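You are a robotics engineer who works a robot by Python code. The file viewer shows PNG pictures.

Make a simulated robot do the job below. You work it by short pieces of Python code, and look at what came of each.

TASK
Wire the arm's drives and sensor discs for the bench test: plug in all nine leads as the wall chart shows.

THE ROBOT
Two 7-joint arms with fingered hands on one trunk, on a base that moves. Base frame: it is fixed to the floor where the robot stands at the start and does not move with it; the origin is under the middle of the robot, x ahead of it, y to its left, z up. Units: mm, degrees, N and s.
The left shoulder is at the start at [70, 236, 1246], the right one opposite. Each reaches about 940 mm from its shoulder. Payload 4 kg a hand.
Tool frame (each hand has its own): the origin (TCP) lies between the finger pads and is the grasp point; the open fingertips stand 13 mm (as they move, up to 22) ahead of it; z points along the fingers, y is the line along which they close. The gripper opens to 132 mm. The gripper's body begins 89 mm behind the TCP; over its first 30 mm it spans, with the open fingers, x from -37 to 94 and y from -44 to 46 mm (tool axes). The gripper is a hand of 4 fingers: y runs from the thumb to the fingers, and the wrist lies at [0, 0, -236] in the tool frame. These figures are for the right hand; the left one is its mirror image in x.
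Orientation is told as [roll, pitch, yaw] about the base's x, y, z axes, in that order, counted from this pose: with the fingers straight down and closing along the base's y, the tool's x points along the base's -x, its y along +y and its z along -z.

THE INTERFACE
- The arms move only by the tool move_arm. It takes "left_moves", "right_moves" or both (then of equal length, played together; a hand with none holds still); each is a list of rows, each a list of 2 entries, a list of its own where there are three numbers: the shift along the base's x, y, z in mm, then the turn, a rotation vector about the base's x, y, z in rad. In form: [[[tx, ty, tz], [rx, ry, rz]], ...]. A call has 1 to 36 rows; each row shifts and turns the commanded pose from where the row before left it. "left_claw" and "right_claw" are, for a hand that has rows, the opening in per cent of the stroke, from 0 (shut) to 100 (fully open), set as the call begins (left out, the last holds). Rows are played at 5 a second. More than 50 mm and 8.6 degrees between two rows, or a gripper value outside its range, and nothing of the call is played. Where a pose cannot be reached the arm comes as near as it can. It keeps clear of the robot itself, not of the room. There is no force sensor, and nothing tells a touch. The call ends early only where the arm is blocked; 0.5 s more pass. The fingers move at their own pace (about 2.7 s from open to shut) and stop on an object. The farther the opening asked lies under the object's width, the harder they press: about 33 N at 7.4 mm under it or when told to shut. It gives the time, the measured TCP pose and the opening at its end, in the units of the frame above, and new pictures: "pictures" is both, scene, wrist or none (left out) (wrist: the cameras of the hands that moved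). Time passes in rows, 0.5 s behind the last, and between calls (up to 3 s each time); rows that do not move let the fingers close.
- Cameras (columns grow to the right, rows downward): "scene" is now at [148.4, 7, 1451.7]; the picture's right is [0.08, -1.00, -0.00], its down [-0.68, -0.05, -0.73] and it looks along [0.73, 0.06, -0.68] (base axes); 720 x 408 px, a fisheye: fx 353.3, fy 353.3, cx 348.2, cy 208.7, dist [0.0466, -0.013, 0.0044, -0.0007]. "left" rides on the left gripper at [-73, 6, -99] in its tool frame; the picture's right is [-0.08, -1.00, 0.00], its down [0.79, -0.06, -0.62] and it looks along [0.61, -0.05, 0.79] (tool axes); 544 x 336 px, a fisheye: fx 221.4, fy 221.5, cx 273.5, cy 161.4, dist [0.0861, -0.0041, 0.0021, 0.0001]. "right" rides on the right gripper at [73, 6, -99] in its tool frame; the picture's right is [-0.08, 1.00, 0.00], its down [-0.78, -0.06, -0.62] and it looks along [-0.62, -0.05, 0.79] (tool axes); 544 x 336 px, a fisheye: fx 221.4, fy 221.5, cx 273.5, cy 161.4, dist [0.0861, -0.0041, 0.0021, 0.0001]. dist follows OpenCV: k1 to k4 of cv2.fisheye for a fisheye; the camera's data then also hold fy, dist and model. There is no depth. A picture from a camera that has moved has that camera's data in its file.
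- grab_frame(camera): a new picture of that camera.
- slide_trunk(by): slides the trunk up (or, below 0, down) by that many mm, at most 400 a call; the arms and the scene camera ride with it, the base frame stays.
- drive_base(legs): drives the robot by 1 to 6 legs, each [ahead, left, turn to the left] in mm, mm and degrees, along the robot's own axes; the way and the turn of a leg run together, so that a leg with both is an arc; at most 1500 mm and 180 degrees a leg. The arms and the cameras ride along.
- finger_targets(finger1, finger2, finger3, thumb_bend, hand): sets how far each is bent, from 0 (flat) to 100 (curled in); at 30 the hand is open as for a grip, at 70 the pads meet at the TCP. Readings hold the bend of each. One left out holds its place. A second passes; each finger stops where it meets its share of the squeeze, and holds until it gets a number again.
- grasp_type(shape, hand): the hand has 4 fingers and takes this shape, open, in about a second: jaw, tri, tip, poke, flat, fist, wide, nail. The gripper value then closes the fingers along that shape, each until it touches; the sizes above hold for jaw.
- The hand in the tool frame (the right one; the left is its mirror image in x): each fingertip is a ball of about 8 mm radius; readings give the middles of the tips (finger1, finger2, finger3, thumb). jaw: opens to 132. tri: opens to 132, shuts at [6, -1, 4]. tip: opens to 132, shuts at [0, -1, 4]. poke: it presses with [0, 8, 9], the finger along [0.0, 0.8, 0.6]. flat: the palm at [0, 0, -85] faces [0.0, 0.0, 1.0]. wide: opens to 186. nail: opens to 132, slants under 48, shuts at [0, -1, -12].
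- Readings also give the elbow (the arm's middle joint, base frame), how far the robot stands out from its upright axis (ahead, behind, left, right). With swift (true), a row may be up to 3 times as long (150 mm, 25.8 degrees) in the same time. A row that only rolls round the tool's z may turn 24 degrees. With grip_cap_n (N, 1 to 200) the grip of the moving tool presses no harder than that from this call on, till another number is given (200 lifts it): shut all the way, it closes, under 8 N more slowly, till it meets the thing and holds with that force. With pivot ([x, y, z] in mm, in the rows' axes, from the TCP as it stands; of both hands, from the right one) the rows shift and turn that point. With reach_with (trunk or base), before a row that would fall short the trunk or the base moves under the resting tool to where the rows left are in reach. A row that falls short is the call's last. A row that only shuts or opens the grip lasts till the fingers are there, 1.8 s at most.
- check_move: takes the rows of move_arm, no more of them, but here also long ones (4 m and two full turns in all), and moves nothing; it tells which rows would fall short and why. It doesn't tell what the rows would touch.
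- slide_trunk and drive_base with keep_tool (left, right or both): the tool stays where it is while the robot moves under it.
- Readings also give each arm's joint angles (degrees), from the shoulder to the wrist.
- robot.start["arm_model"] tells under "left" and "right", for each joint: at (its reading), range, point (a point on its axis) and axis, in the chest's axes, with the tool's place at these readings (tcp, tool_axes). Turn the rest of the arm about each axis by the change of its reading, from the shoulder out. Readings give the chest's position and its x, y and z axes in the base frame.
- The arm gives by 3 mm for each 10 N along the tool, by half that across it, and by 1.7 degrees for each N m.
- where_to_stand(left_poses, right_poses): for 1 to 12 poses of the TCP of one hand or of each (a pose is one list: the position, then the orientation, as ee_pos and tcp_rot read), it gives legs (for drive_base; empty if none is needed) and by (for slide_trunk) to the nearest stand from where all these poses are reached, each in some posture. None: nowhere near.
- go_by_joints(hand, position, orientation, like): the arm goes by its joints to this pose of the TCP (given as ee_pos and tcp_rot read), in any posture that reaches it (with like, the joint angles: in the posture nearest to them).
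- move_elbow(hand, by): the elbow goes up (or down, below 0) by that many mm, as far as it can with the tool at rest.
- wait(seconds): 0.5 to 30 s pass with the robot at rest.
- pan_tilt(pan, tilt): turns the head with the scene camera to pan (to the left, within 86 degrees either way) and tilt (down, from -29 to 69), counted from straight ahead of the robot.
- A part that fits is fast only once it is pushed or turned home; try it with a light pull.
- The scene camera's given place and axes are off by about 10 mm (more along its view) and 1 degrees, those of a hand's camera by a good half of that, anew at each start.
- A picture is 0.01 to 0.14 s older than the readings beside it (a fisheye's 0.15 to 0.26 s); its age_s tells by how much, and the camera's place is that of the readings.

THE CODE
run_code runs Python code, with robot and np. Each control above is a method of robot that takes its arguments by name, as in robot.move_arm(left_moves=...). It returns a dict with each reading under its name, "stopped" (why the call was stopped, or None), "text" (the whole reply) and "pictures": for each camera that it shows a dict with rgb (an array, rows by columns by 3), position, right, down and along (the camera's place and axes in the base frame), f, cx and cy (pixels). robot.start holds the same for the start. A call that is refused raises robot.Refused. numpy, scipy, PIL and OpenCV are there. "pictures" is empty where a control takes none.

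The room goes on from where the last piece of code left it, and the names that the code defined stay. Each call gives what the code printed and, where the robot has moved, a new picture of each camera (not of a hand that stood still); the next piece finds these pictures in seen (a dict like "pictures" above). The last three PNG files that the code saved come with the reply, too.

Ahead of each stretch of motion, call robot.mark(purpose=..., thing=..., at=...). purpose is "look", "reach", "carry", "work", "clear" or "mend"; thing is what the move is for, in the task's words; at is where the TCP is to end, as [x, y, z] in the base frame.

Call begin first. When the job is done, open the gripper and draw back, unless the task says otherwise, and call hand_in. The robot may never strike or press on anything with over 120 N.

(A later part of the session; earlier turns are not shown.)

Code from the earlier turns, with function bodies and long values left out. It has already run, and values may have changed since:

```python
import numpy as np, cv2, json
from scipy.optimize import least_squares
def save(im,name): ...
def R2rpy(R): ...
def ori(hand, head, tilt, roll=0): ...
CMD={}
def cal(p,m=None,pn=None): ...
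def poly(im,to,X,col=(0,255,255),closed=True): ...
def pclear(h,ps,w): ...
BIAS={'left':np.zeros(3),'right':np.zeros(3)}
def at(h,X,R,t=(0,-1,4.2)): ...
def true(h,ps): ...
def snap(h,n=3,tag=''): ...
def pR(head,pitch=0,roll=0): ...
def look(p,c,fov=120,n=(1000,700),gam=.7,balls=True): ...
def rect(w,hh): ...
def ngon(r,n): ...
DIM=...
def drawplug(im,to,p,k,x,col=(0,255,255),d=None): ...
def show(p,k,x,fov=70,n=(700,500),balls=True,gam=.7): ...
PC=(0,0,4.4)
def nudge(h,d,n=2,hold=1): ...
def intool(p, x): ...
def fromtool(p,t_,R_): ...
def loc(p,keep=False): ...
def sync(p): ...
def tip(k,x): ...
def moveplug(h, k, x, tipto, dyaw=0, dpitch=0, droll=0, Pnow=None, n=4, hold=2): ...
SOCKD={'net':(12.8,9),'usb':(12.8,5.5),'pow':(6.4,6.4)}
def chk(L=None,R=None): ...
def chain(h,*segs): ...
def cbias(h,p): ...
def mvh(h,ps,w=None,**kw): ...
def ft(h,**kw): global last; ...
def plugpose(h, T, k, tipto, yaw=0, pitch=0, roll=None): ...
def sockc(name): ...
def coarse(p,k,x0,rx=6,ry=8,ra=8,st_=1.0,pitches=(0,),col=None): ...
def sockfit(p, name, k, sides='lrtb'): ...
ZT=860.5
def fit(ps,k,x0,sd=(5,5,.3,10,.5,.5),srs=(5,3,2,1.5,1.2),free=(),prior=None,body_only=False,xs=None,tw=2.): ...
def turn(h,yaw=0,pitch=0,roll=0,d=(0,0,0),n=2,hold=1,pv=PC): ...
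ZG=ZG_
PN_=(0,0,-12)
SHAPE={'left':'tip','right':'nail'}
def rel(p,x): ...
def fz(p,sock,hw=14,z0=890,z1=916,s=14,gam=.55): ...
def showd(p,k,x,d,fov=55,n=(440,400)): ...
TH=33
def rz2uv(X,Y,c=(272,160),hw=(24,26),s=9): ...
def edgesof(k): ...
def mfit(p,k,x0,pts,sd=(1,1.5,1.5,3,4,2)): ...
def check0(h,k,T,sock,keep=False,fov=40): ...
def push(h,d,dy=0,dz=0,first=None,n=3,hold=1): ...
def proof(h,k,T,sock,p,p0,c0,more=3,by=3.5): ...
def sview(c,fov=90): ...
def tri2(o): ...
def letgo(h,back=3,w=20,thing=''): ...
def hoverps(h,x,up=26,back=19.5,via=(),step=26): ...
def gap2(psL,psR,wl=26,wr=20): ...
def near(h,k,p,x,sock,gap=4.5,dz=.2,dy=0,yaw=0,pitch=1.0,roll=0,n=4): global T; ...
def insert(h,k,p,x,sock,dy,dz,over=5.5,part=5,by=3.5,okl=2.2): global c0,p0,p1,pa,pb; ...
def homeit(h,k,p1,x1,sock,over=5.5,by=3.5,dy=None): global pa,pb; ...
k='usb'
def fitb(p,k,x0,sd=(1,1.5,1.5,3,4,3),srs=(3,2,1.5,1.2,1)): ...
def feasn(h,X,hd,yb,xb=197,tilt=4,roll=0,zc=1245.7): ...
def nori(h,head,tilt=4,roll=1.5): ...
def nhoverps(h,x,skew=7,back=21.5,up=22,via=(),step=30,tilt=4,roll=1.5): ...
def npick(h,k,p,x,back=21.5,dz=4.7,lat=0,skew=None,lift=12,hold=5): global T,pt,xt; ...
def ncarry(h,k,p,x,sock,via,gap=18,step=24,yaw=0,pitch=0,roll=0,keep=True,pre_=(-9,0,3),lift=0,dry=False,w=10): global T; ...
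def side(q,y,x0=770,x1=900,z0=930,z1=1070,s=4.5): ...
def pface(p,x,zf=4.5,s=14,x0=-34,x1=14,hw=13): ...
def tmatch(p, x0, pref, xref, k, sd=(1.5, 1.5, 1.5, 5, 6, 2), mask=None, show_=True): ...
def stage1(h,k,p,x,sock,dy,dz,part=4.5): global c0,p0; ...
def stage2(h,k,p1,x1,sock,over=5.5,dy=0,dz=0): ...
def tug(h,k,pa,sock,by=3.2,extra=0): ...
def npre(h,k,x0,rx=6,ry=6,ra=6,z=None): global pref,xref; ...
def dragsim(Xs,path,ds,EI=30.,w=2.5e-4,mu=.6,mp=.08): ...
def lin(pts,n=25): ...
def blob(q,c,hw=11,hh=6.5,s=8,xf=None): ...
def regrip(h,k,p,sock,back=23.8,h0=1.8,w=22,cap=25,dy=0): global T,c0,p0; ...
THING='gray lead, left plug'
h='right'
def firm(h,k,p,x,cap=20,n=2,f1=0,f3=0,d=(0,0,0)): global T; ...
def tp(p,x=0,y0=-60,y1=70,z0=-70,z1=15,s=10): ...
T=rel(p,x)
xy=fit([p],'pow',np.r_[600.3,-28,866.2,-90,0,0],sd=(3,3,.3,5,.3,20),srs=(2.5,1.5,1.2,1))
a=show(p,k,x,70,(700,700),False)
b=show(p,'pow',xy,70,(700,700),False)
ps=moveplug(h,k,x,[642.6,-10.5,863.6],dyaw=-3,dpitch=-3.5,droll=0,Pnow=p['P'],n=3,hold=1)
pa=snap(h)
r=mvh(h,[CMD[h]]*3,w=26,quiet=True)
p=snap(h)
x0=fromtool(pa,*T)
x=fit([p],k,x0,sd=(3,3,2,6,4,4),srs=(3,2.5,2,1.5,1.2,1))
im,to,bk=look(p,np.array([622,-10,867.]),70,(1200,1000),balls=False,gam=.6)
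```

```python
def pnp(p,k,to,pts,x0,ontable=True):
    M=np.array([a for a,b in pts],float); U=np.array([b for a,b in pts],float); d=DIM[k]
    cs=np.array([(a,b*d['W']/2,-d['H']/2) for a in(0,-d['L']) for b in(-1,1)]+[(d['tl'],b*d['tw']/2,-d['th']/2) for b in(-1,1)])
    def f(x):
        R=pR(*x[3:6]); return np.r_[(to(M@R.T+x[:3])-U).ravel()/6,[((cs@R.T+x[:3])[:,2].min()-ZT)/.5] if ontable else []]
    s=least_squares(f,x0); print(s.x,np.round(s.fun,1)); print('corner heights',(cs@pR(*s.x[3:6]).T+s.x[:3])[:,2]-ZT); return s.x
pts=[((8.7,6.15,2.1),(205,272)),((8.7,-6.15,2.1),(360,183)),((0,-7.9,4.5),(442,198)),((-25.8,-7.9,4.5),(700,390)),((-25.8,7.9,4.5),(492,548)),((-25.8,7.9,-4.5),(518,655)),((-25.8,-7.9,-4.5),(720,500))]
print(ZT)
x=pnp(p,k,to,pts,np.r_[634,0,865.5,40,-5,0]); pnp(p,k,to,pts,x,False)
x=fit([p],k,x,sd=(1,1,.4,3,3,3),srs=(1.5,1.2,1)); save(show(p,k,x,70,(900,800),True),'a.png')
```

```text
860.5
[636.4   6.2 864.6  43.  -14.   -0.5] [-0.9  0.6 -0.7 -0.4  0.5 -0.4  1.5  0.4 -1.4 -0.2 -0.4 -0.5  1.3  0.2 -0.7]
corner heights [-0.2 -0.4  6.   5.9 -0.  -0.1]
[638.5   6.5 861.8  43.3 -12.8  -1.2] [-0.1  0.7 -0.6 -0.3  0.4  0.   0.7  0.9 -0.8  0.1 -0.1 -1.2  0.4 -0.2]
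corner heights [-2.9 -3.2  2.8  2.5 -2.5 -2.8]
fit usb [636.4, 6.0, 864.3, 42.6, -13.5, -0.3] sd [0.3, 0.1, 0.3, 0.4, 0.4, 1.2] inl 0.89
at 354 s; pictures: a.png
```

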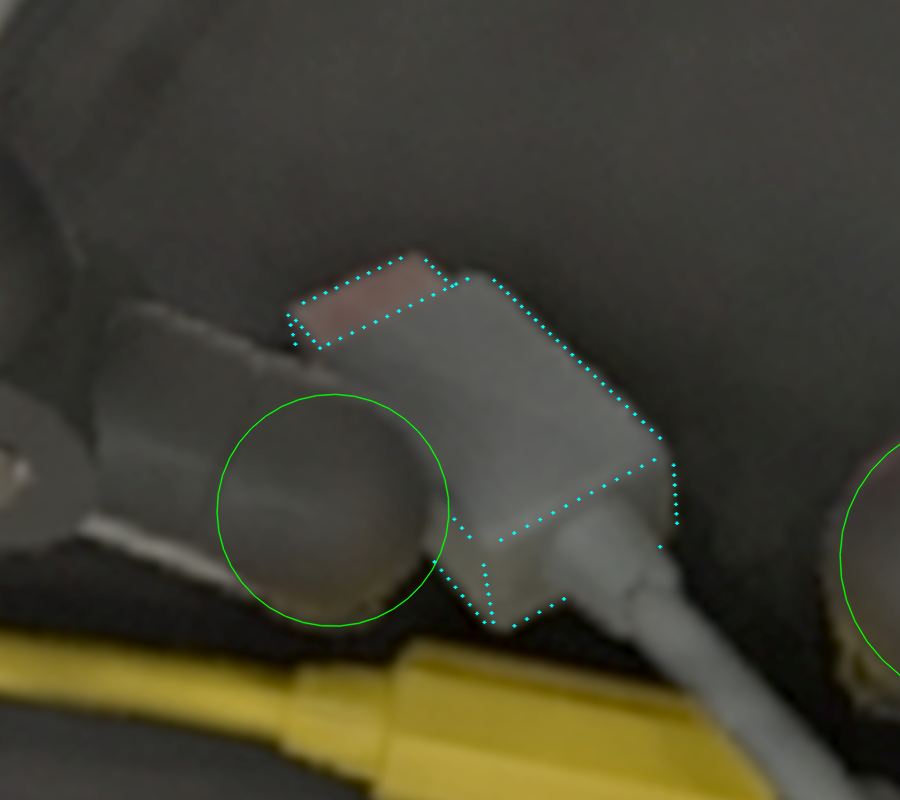

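```python
print(ZG,TH)
robot.mark(purpose='reach',thing=THING,at=[622,-7,872])
G=np.array([622.2,-7.2,871]); Rg=ori(h,36,19,0)
c=CMD[h][0]+BIAS[h]+CMD[h][1]@np.array(PN_,float)
ps=chain(h,([at(h,c+[-1,2,14],CMD[h][1],PN_)],8),([at(h,G+[-3,-2,27],Rg,PC)],14))
mvh(h,ps)
last=robot.grasp_type(shape='tip',hand=h); SHAPE[h]='tip'
p=snap(h); loc(p); sync(p); cbias(h,p)
xn=fit([p],k,coarse(p,k,x,rx=4,ry=6,ra=14,pitches=(0,5,10)),sd=(3,3,.5,6,5,3),srs=(2,1.5,1.2,1)); save(show(p,k,xn,80,(1000,800),False),'a.png')
```

```text
870.3 33
t 356.4 stopped None base [196.7, -129.6, 0.1] chest [203.7, -125.9, 1244.3]
right [617.7, -8.0, 902.8] [0.1, -19.2, 35.8] w 24.9 q [103.2, -2.7, -109.7, 111.3, -61.9, -13.7, 76.5]
 err right [-1.1  1.9  2.3] [ 0.2 -0.1 -0.2] None
no matches
bias [0.4 0.1 0.3]
fit usb [633.9, 5.7, 864.2, 45.2, -13.1, 0.2] sd [0.5, 0.3, 0.4, 0.5, 0.4, 1.2] inl 0.86
at 357 s; pictures: scene, right, a.png
```

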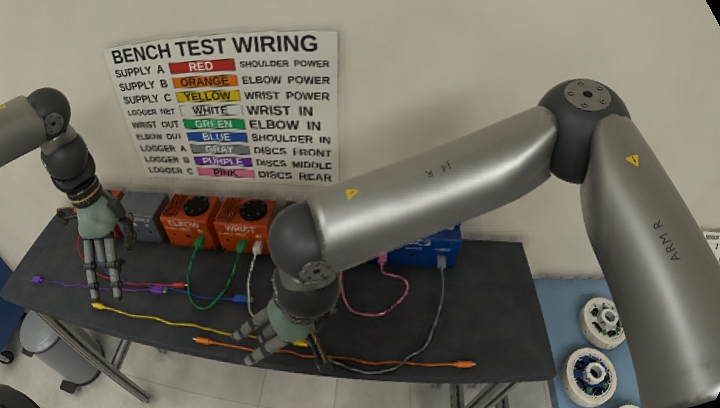

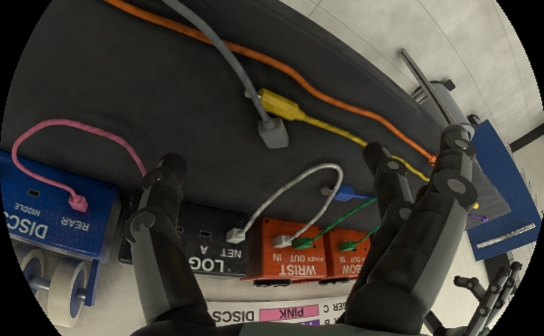

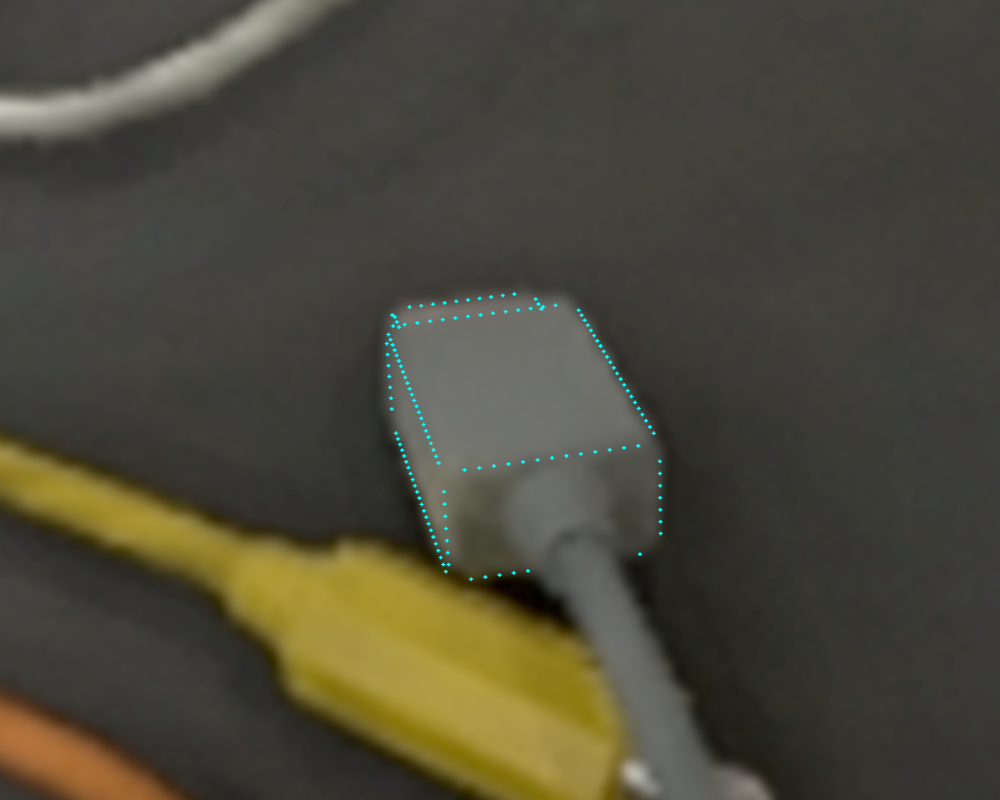

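```python
x=xn
G=x[:3]+pR(*x[3:6])@[-20.5,0,2.0]; print(G)
Rg=ori(h,39,19,0)
ps=chain(h,([at(h,G+[-1,-1,16],Rg,PC)],1.3)); print(len(ps)); pclear(h,true(h,ps),26)
r=mvh(h,ps+[ps[-1]],w=23,grip_cap_n=30); print(r['right_fingertips'])
p=snap(h); loc(p); sync(p); cbias(h,p)
x=fit([p],k,coarse(p,k,x,rx=3,ry=3,ra=4),sd=(3,3,.5,6,3,3),srs=(2,1.5,1.2,1)); rel(p,x)
xy=fit([p],'pow',coarse(p,'pow',np.r_[600,-27,866.2,-94,0,0],rx=4,ry=4,ra=8),sd=(3,3,.3,5,.3,20),srs=(2,1.5,1.2,1))
im=show(p,k,x,80,(1000,800),True); _,to,_=look(p,x[:3]+pR(*x[3:6])@[-7,0,0],80,(1000,800)); drawplug(im,to,p,'pow',xy); save(im,'a.png')
```

```text
[620.1  -8.2 870.8]
8
clear (box,table) {'thumb': (148.0, 16.9), 'finger': (182.3, 18.0), 'rear': (231.6, 26.3), 'front': (198.5, 41.3), 'cam': (243.8, 86.8), 'palm': (162.9, 113.4)}
t 359.6 stopped None base [196.7, -129.6, 0.1] chest [203.9, -125.7, 1244.3]
right [618.6, -8.8, 892.2] [-0.2, -18.9, 39.0] w 26.0 q [102.3, -2.5, -110.7, 110.9, -60.4, -14.2, 72.5]
 err right [1.  1.4 1.6] [-0.2 -0.  -0.1] None
[[23.6, 104.4, -13.4], [-0.3, 18.8, 5.8], [-22.9, 101.9, -12.0], [0.5, -26.1, 4.3]]
no matches
bias [-0.4 -0.9  1.2]
fit usb [633.1, 4.9, 864.1, 45.8, -12.8, 0.1] sd [0.5, 0.4, 0.4, 0.5, 0.3, 1.1] inl 0.83
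pinch in plug frame [-25.8   0.1  18.3] plug ypr with hand upright [  7.9 -31.5   2.8]
fit pow [600.7, -29.1, 866.1, -90.6, 0.1, 5.7] sd [0.2, 0.2, 0.3, 0.4, 0.3, 1.1] inl 0.81
at 360 s; pictures: scene, right, a.png
```

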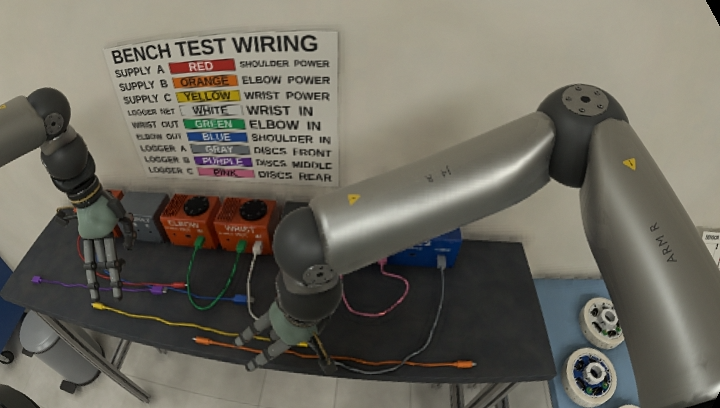

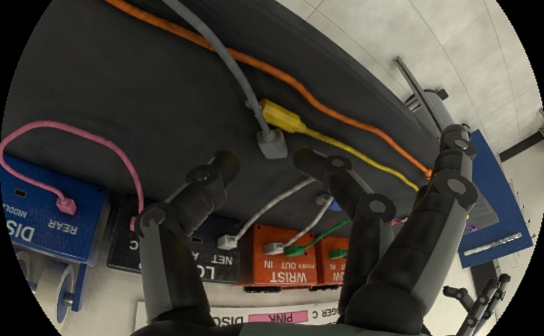

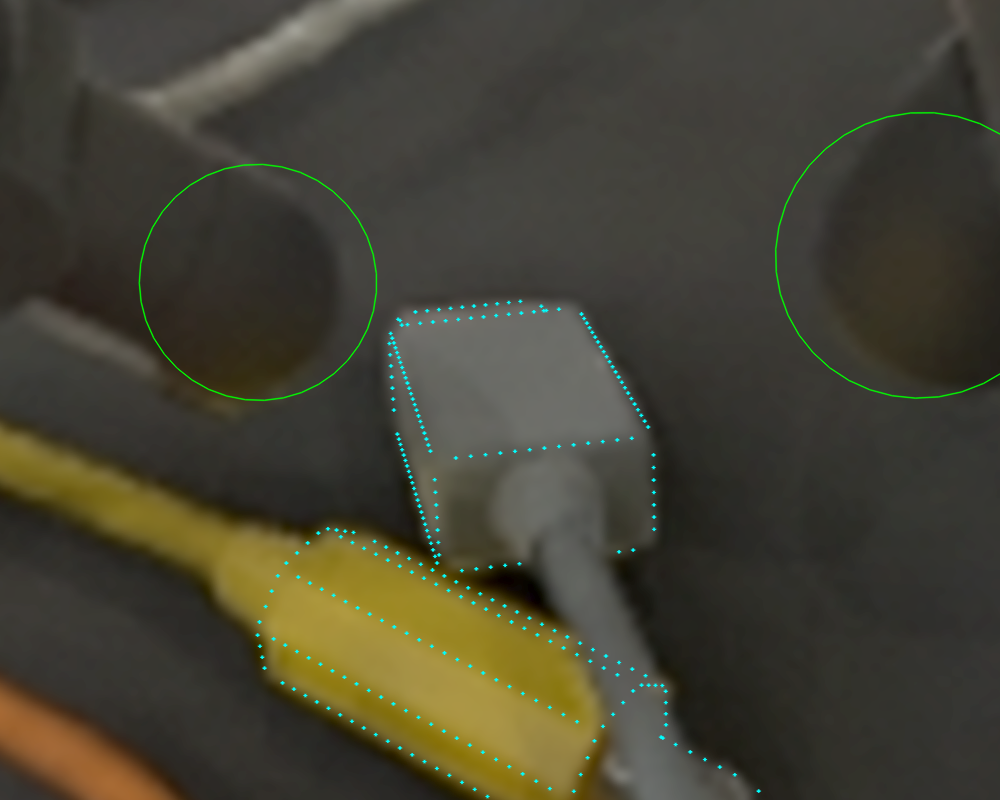

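```python
G=x[:3]+pR(*x[3:6])@[-20.8,-.3,2.2]; u=pR(x[3])@[1,0,0]; c=p['P']+p['R']@np.array(PC); print(G,c)
Rg=ori(h,43.5,18,0)
ps=[at(h,G+u*4+[0,0,11],Rg,PC),at(h,G+u*5+[0,0,4],Rg,PC),at(h,G+u*3.5+[0,0,.3],Rg,PC),at(h,G,Rg,PC)]; ps+=[ps[-1]]
r=mvh(h,ps,quiet=True); print(r['right_grip_width'],r['right_fingertips'])
pa=snap(h); loc(pa); sync(pa)
xa=fit([pa],k,coarse(pa,k,x,rx=3,ry=3,ra=6,pitches=(0,5)),sd=(3,3,.5,6,4,3),srs=(2,1.5,1.2,1)); rel(pa,xa); print('pinch',pa['P']+pa['R']@np.array(PC))
save(show(pa,k,xa,70,(1000,800),True),'a.png')
```

```text
[619.5  -9.5 870.9] [618.3 -10.1 887.7]
23.5 [[22.7, 100.9, -10.0], [-0.3, 18.8, 5.8], [-23.2, 102.4, -11.7], [0.7, -20.9, 3.1]]
no matches
fit usb [627.6, 5.5, 864.3, 48.6, -13.2, -0.7] sd [0.5, 0.5, 0.4, 0.6, 0.3, 1.0] inl 0.76
pinch in plug frame [-17.   -3.3   2.2] plug ypr with hand upright [  5.9 -31.2   1. ]
pinch [619.5  -8.8 870.4]
at 361 s; pictures: scene, right, a.png
```

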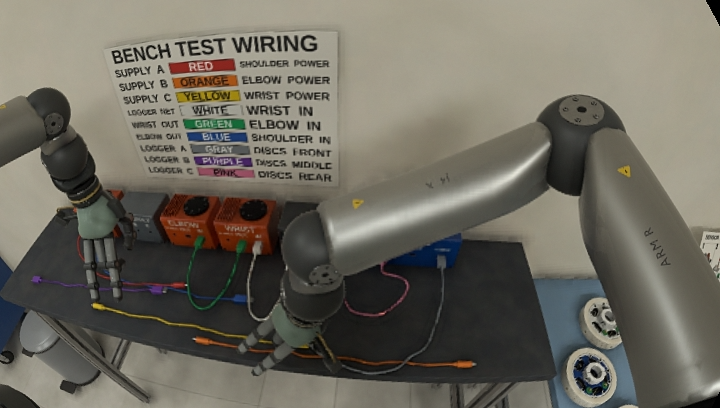

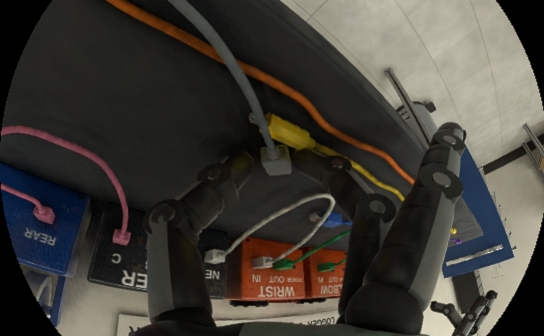

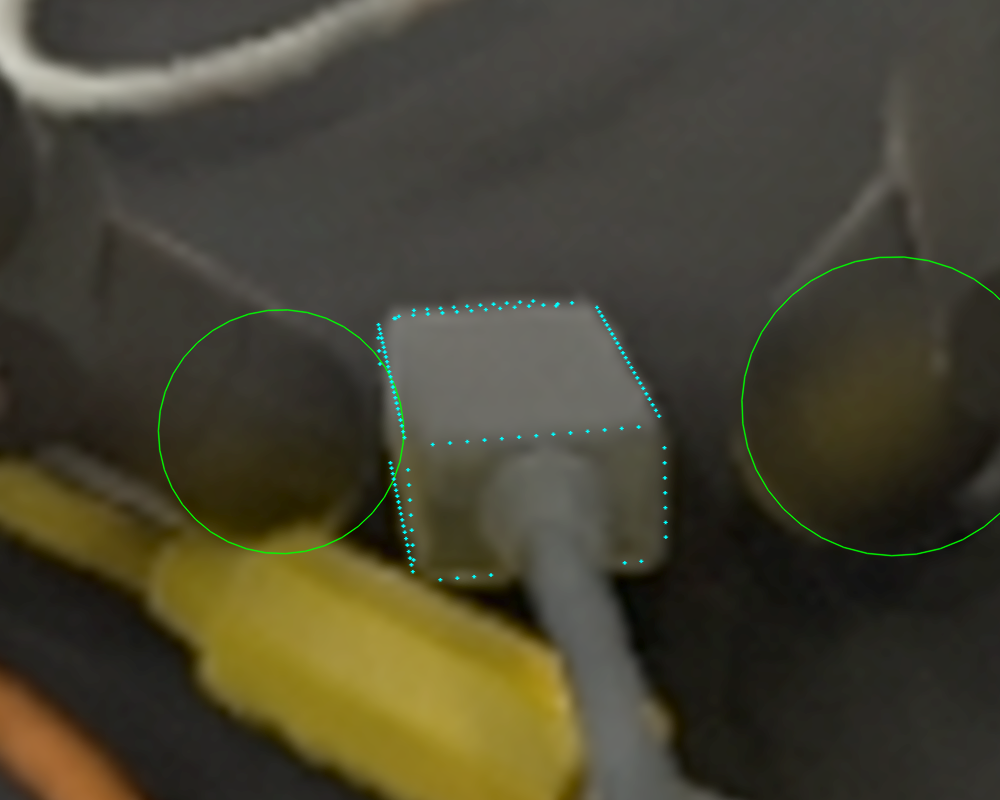

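```python
u=pR(xa[3])@[1,0,0]; v_=pR(xa[3])@[0,1,0]
r=mvh(h,nudge(h,-4.6*u+.5*v_+[0,0,1.0],2,0),quiet=True)
pa=snap(h); loc(pa); sync(pa)
xa=fit([pa],k,coarse(pa,k,xa,rx=3,ry=3,ra=6,pitches=(0,5)),sd=(3,3,.5,6,4,3),srs=(2,1.5,1.2,1)); rel(pa,xa); print('pinch',pa['P']+pa['R']@np.array(PC))
save(show(pa,k,xa,70,(1000,800),True),'a.png')
```

```text
no matches
fit usb [624.6, 6.3, 864.4, 50.3, -13.4, -0.3] sd [0.5, 0.5, 0.4, 0.5, 0.3, 1.0] inl 0.87
pinch in plug frame [-19.5  -4.4   2.4] plug ypr with hand upright [  7.9 -31.3   2.2]
pinch [616.1 -10.6 871.3]
at 362 s; pictures: scene, right, a.png
```

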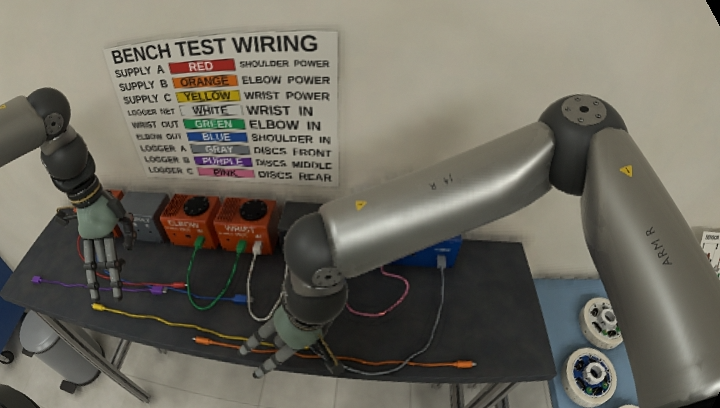

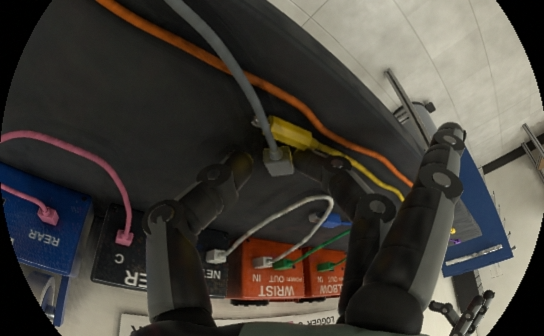

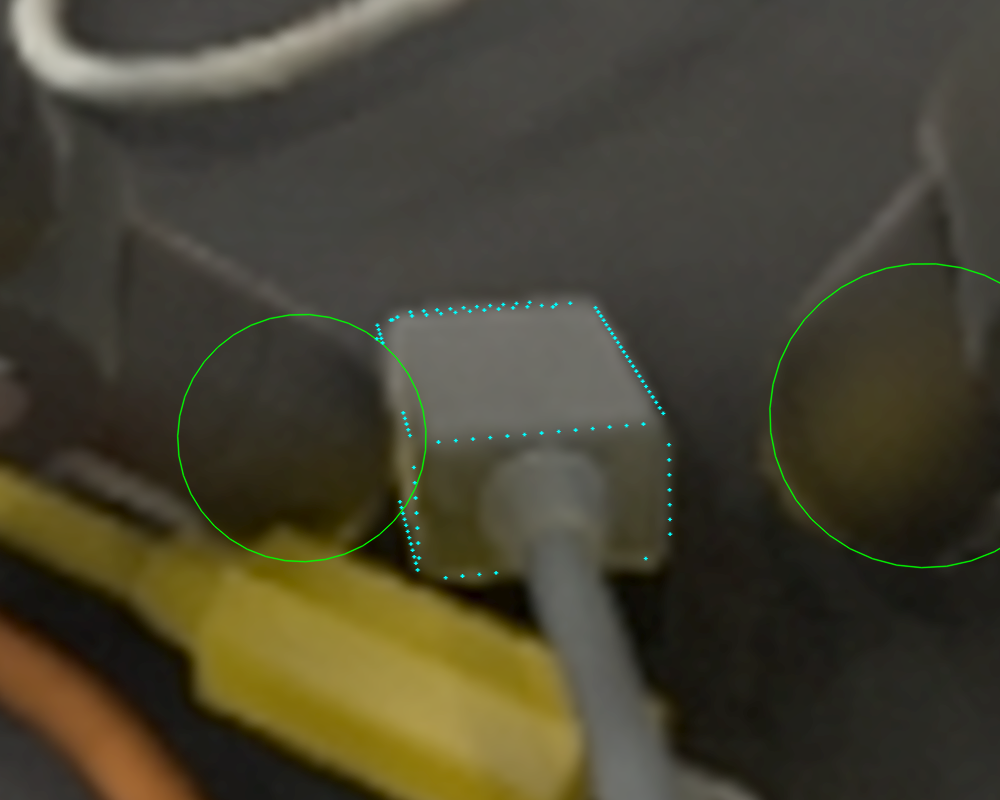

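```python
r=mvh(h,turn(h,yaw=3,d=2.5*v_-.8*u,n=1,hold=1),w=5,grip_cap_n=30,quiet=True); print(r['right_grip_width'],r['right_bend'],r['right_fingertips'])
pa=snap(h); loc(pa); sync(pa)
xb=fit([pa],k,coarse(pa,k,xa,rx=3,ry=4,ra=8,pitches=(0,5)),sd=(3,3,1,6,4,4),srs=(2,1.5,1.2,1)); T=rel(pa,xb)
save(show(pa,k,xb,70,(1000,800),False),'a.png')
```

```text
10.8 [3.0, 66.0, 1.0, 67.0] [[23.7, 99.5, -10.3], [-0.5, 14.1, 4.9], [-23.2, 102.4, -11.7], [0.1, -15.5, 4.3]]
no matches
fit usb [626.4, 3.6, 864.5, 48.1, -12.0, -1.8] sd [0.9, 0.7, 0.7, 0.9, 0.4, 1.3] inl 0.71
pinch in plug frame [-19.8  -1.3   2.6] plug ypr with hand upright [  1.8 -29.9  -1.3]
at 363 s; pictures: scene, right, a.png
```

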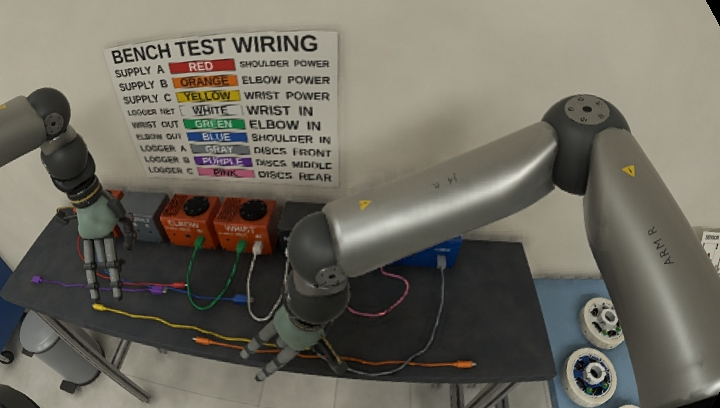

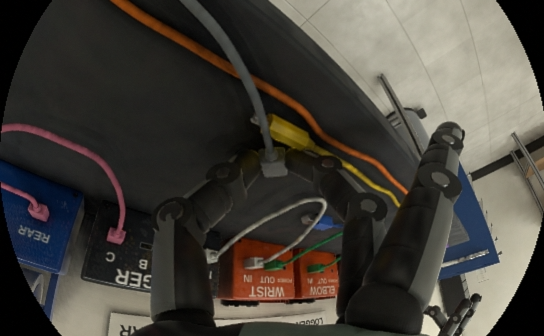

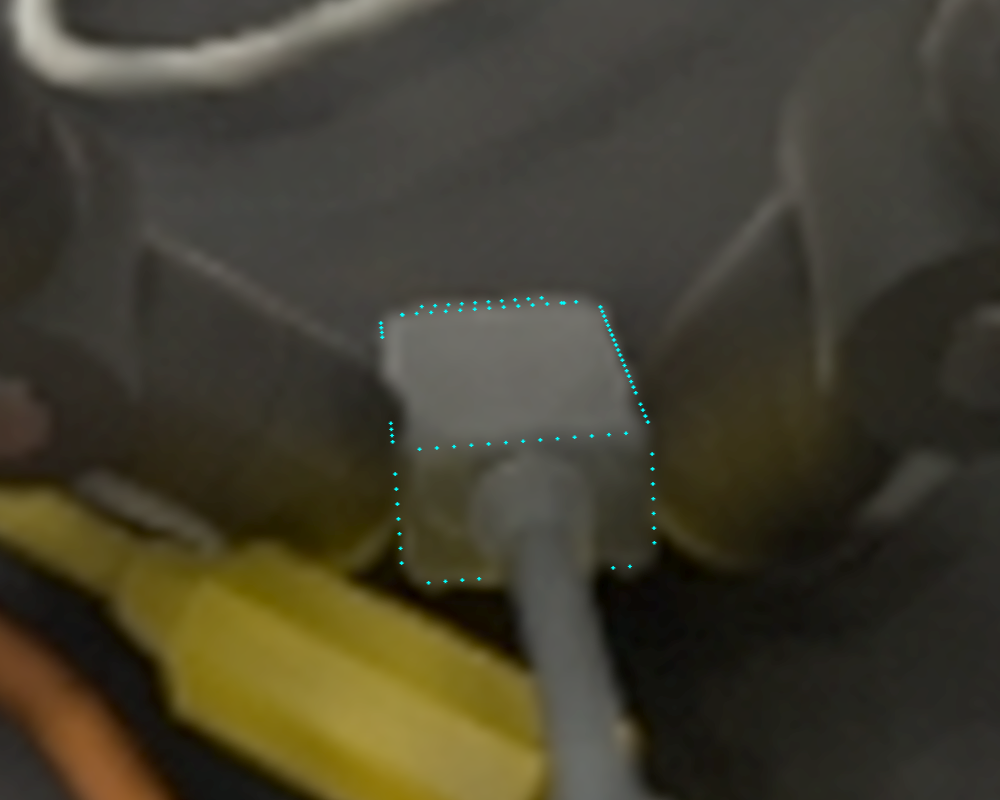

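```python
ft(h,finger1=0,finger3=0)
robot.mark(purpose='carry',thing=THING+' to LO_A',at=[760,1,903])
r=mvh(h,turn(h,yaw=-3,pitch=6,d=(4,0,14),n=2,hold=0),quiet=True); print(r['right_fingertips'])
p=snap(h); loc(p); sync(p); cbias(h,p)
x=fit([p],k,fromtool(p,*T),sd=(1.5,1.5,1.5,4,5,4),srs=(2.5,2,1.5,1.2,1)); T=rel(p,x)
save(show(p,k,x,70,(1000,800),False),'a.png')
```

```text
[[23.1, 103.0, -13.0], [0.4, 14.4, 5.9], [-22.9, 103.5, -12.8], [0.2, -13.6, 2.8]] [1.0, 67.0, 0.0, 66.0]
[[23.1, 103.0, -13.0], [0.4, 14.4, 5.9], [-22.9, 103.5, -12.8], [0.2, -13.6, 2.8]]
loc 201 n 2 [0.12, 0.64, -0.46, -0.16, 0.01, -0.03] med 0.15
bias [0.8 2.  2.3]
fit usb [632.0, 5.7, 883.0, 45.9, -8.1, -6.7] sd [1.0, 0.7, 0.6, 0.8, 0.4, 1.1] inl 0.81
pinch in plug frame [-19.8  -0.6   1.2] plug ypr with hand upright [  3.6 -30.5  -1.1]
at 365 s; pictures: scene, right, a.png
```

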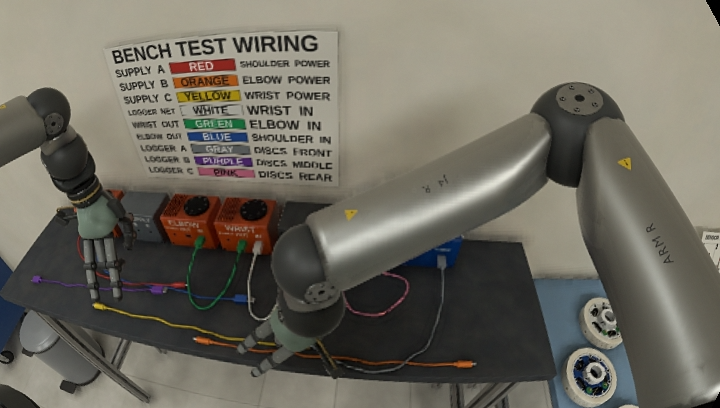

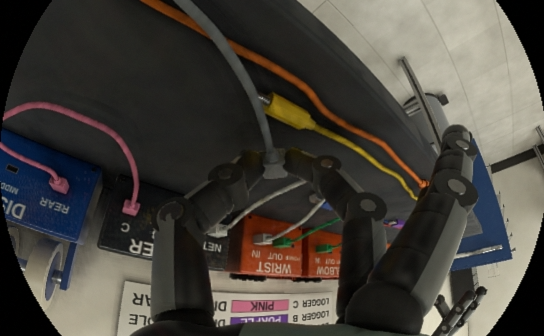

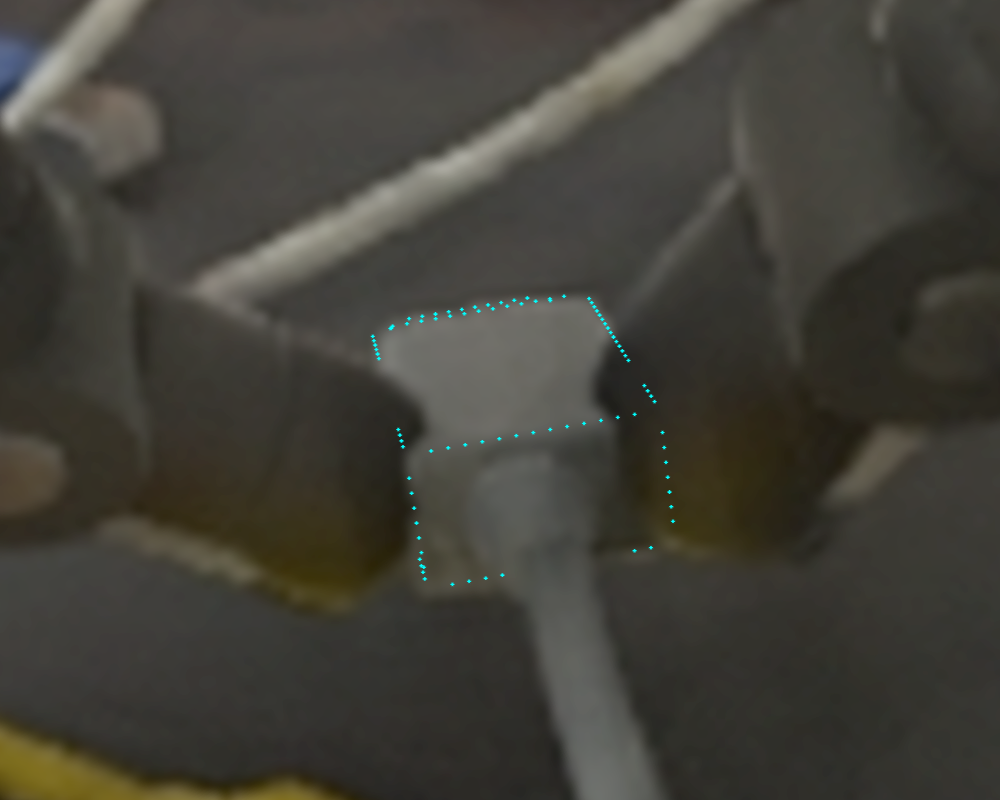

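```python
def tcarry(h,k,p,x,sock,via,gap=18,step=24,yaw=0,pitch=0,roll=0,keep=True,pre_=(-9,0,3),lift=0,dry=False,w=11):
    global T
    T=intool(p,x)
    end=plugpose(h,T,k,sockc(sock)+[-gap,0,0],yaw=yaw,pitch=pitch,roll=roll)
    segs=[([at(h,v[0],nori(h,v[1],*v[2:]),PC) for v in via],step),([(end[0]+pre_,end[1]),end],9)]
    if lift: segs=[([(CMD[h][0]+[0,0,lift],CMD[h][1])],12)]+segs
    ps=chain(h,*segs); ps+=[ps[-1]]
    pclear(h,true(h,ps),w); print(len(ps),'rows; end',R2rpy(end[1])); pclear(h,true(h,[(end[0]+[gap+DIM[k]['tl'],0,0],end[1])]),w)
    if dry: return chk(**{'L' if h=='left' else 'R':ps[:36]})
    robot.mark(purpose='carry',thing=THING+' to '+sock,at=list(end[0]))
    mvh(h,ps)
    p=snap(h); loc(p,keep); sync(p); x0=fromtool(p,*T); x=fit([p],k,x0,sd=(.7,1,1,3,4,6 if k=='pow' else 3),srs=(2.5,1.5,1.2,1))
    T=rel(p,x); Sc=sockc(sock); print('hand',p['P'],'tip off socket',tip(k,x)-Sc,'ypr',x[3:6],' | unrefitted',tip(k,x0)-Sc)
    a,to,bk=look(p,x[:3]+[2,0,0],52,(600,660),balls=False); b=a.copy(); drawplug(b,to,p,k,x)
    w_,hh=SOCKD[k]; poly(b,to,[Sc+(0,i,j) for i,j in (ngon(w_/2,16) if k=='pow' else rect(w_,hh))],(255,255,0)); save(np.hstack([a,b]),'a.png')
    return p,x
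p,x=tcarry(h,k,p,x,'LO_A',via=[((680,-6,918),20,30,2)],gap=15,yaw=4,pitch=-1,roll=1,pre_=(-10,0,5))
```

```text
clear (box,table) {'thumb': (33.3, 25.7), 'finger': (35.0, 25.3), 'rear': (64.5, 26.2), 'front': (24.4, 45.2), 'cam': (150.1, 79.7), 'palm': (72.7, 117.5)}
14 rows; end [  4.5 -29.2  -1.4]
clear (box,table) {'thumb': (9.6, 30.6), 'finger': (11.3, 33.6), 'rear': (40.8, 42.9), 'front': (0.7, 65.4), 'cam': (126.4, 79.7), 'palm': (52.9, 120.6)}
t 368.2 stopped None base [196.7, -129.6, 0.1] chest [204.2, -126.1, 1244.0]
right [752.4, -2.1, 904.0] [4.4, -29.2, -1.4] w 104.9 q [99.2, -8.5, -110.8, 88.9, -68.0, -20.2, 97.9]
 err right [0.1 1.3 1. ] [-0.1  0.  -0.1] None
loc 202 n 30 [-0.67, 0.63, 1.49, 0.08, 0.12, 0.06] med 0.25
fit usb [774.8, 1.6, 897.9, 4.1, 0.1, 1.1] sd [0.7, 0.2, 0.3, 0.5, 0.4, 1.1] inl 0.69
pinch in plug frame [-19.7  -1.4   1.7] plug ypr with hand upright [  3.8 -29.4  -0.9]
hand [753.1  -1.5 903.4] tip off socket [-15.1   0.7  -2. ] ypr [4.1 0.1 1.1]  | unrefitted [-15.   -0.1  -2. ]
at 368 s; pictures: scene, right, a.png
```

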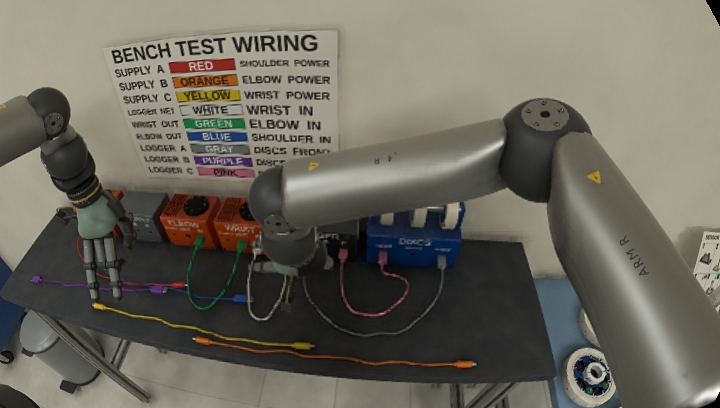

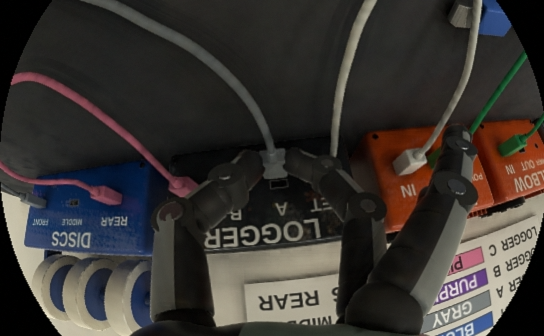

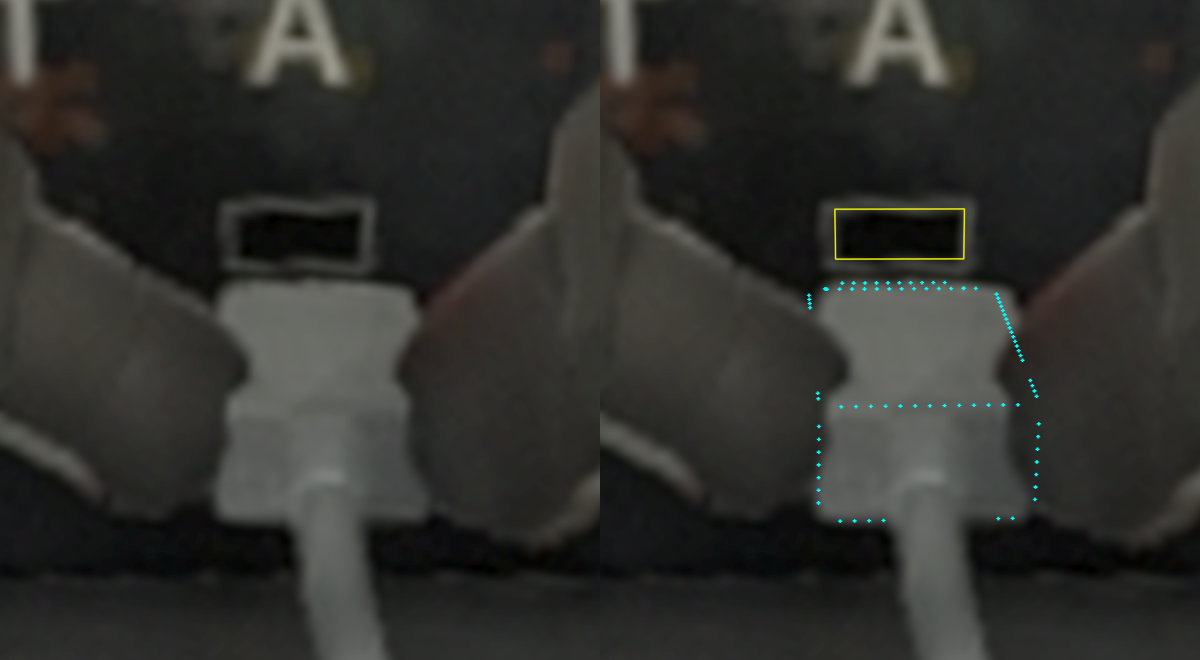

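```python
xc=x.copy(); im,to,bk=look(p,xc[:3]+[-10,0,0],36,(1080,1000),balls=False,gam=.6); b=im.copy()
res=[]
for dy,dyaw in((0,0),(-1,-3),(-1.2,-2)):
    x1=fit([p],k,xc+[0,dy,0,dyaw,0,0],sd=(1,1,1,3,3,3),srs=(1.5,1.2,1),body_only=True); res.append(x1); print(tip(k,x1)-sockc('LO_A'))
drawplug(b,to,p,k,res[1]); save(b,'a.png'); sockfit(p,'LO_A',k)
```

```text
fit usb [774.9, 0.8, 898.3, 3.1, 1.5, 1.9] sd [0.9, 0.3, 0.3, 0.8, 0.6, 1.3] inl 0.85
[-15.   -0.4  -1.3]
fit usb [775.0, 0.5, 898.3, 1.7, 1.5, 1.3] sd [0.9, 0.3, 0.3, 0.8, 0.6, 1.3] inl 0.88
[-14.9  -0.8  -1.4]
fit usb [775.0, 0.6, 898.3, 2.1, 1.5, 1.5] sd [0.9, 0.3, 0.3, 0.8, 0.6, 1.3] inl 0.85
[-14.9  -0.7  -1.4]
LO_A edges l 6.05 r -6.05 t 2.15 b -4.35 -> y 1.60 z 898.80
at 368 s; pictures: a.png
```

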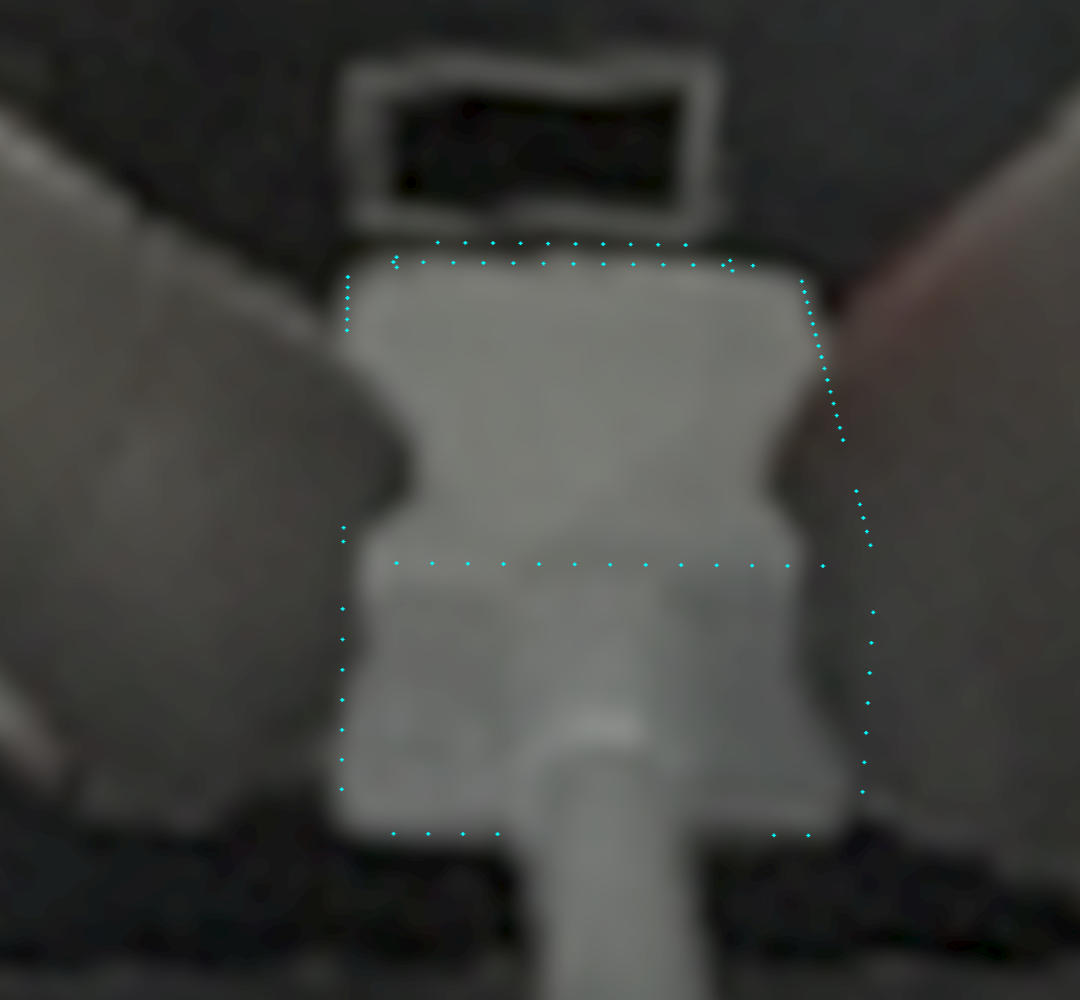

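```python
x=res[1]; cbias(h,p)
p,x=near(h,k,p,x,'LO_A',gap=3,dz=-.2,dy=0,yaw=4,pitch=0,roll=1.5)
x1=fit([p],k,x,sd=(.6,1,1,2,2,3),srs=(1.5,1.2,1),body_only=True); print(tip(k,x1)-sockc('LO_A'))
save(fz(p,'LO_A',hw=14,z0=886,z1=910,s=20),'b.png'); sockfit(p,'LO_A',k,sides='lrt'); print(cal(p)['position'])
```

```text
bias [0.8 1.9 0.4]
loc 203 n 42 [-1.24, 0.05, -1.38, -0.01, 0.06, 0.05] med 0.23
hand [764.3  -2.5 905.9] tip off socket [-3.9 -0.5  0.4] ypr [4.1 0.1 1.4] tips [[0.4, 14.4, 5.9], [0.2, -13.6, 2.8]]
fit usb [786.1, 0.5, 900.4, 4.5, 0.4, 2.4] sd [0.6, 0.3, 0.2, 0.8, 0.6, 1.4] inl 0.77
[-3.8 -0.4  0.5]
LO_A edges l 6.25 r -6.15 t 2.15 b -0.75 -> y 1.65 z 900.60
[643.8  -3.7 956.7]
at 370 s; pictures: scene, right, a.png, b.png
```

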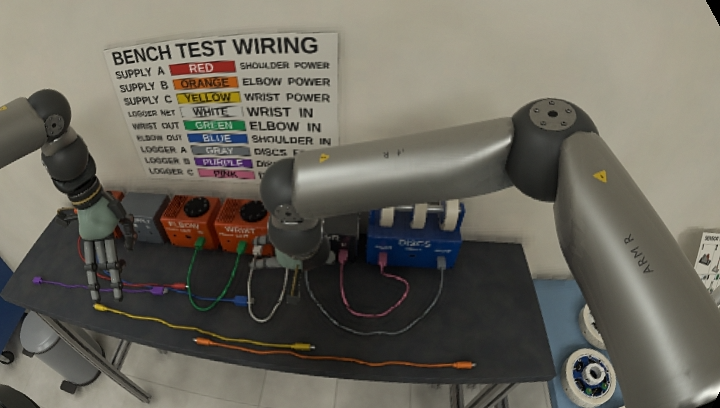

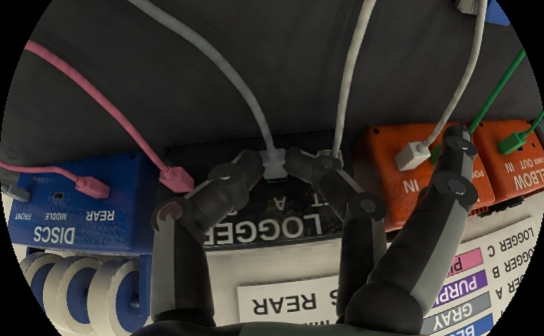

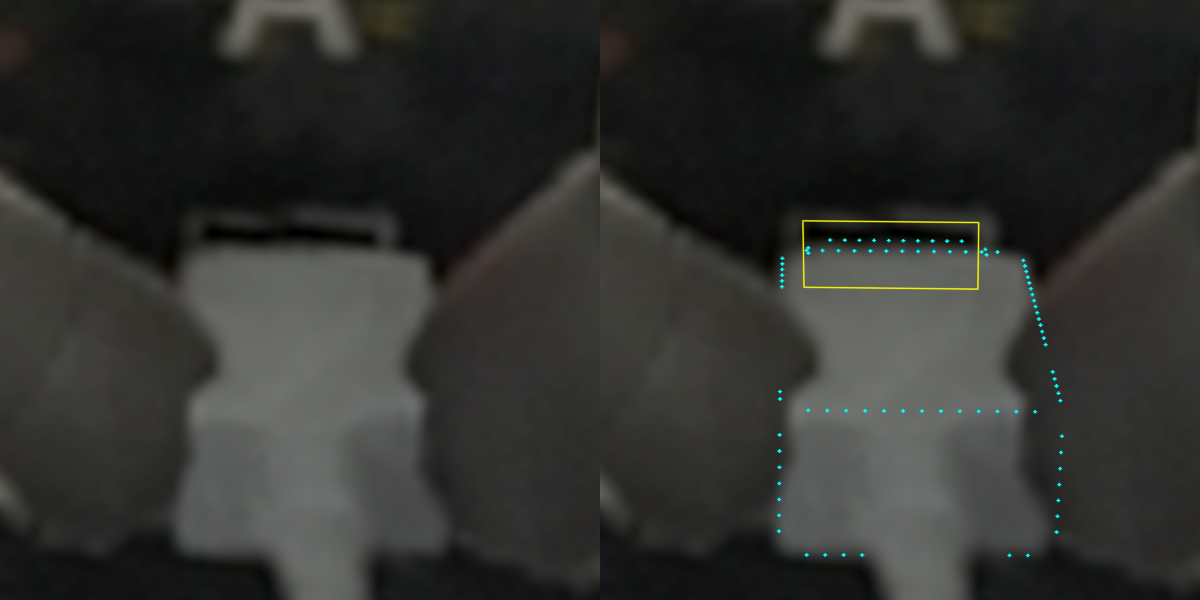

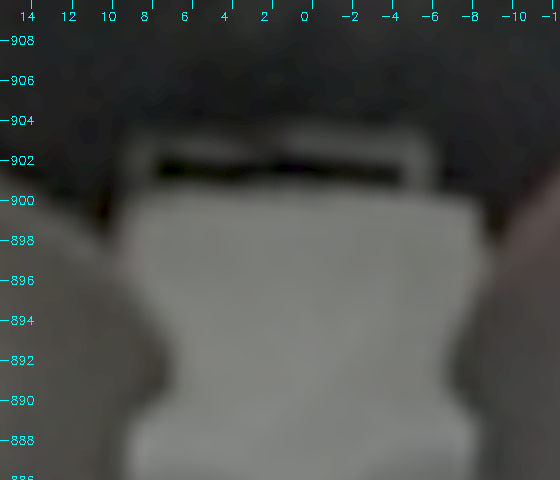

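```python
p1,x1=stage1(h,k,p,x,'LO_A',.9,-.9,part=4.5)
save(fz(p1,'LO_A',hw=16,z0=886,z1=912,s=20),'b.png')
```

```text
loc 204 n 42 [-0.74, -0.29, -0.6, 0.02, 0.18, -0.05] med 0.22
hand [770.6  -1.8 905. ] tip off socket [ 2.4  0.3 -0.5] ypr [4.2 0.  1.4] tips [[0.4, 14.4, 5.9], [0.2, -13.6, 2.8]]
entered: advanced 6.3 of 8.4 [203.5, -125.3, 1247.6]
at 371 s; pictures: scene, right, a.png, b.png
```

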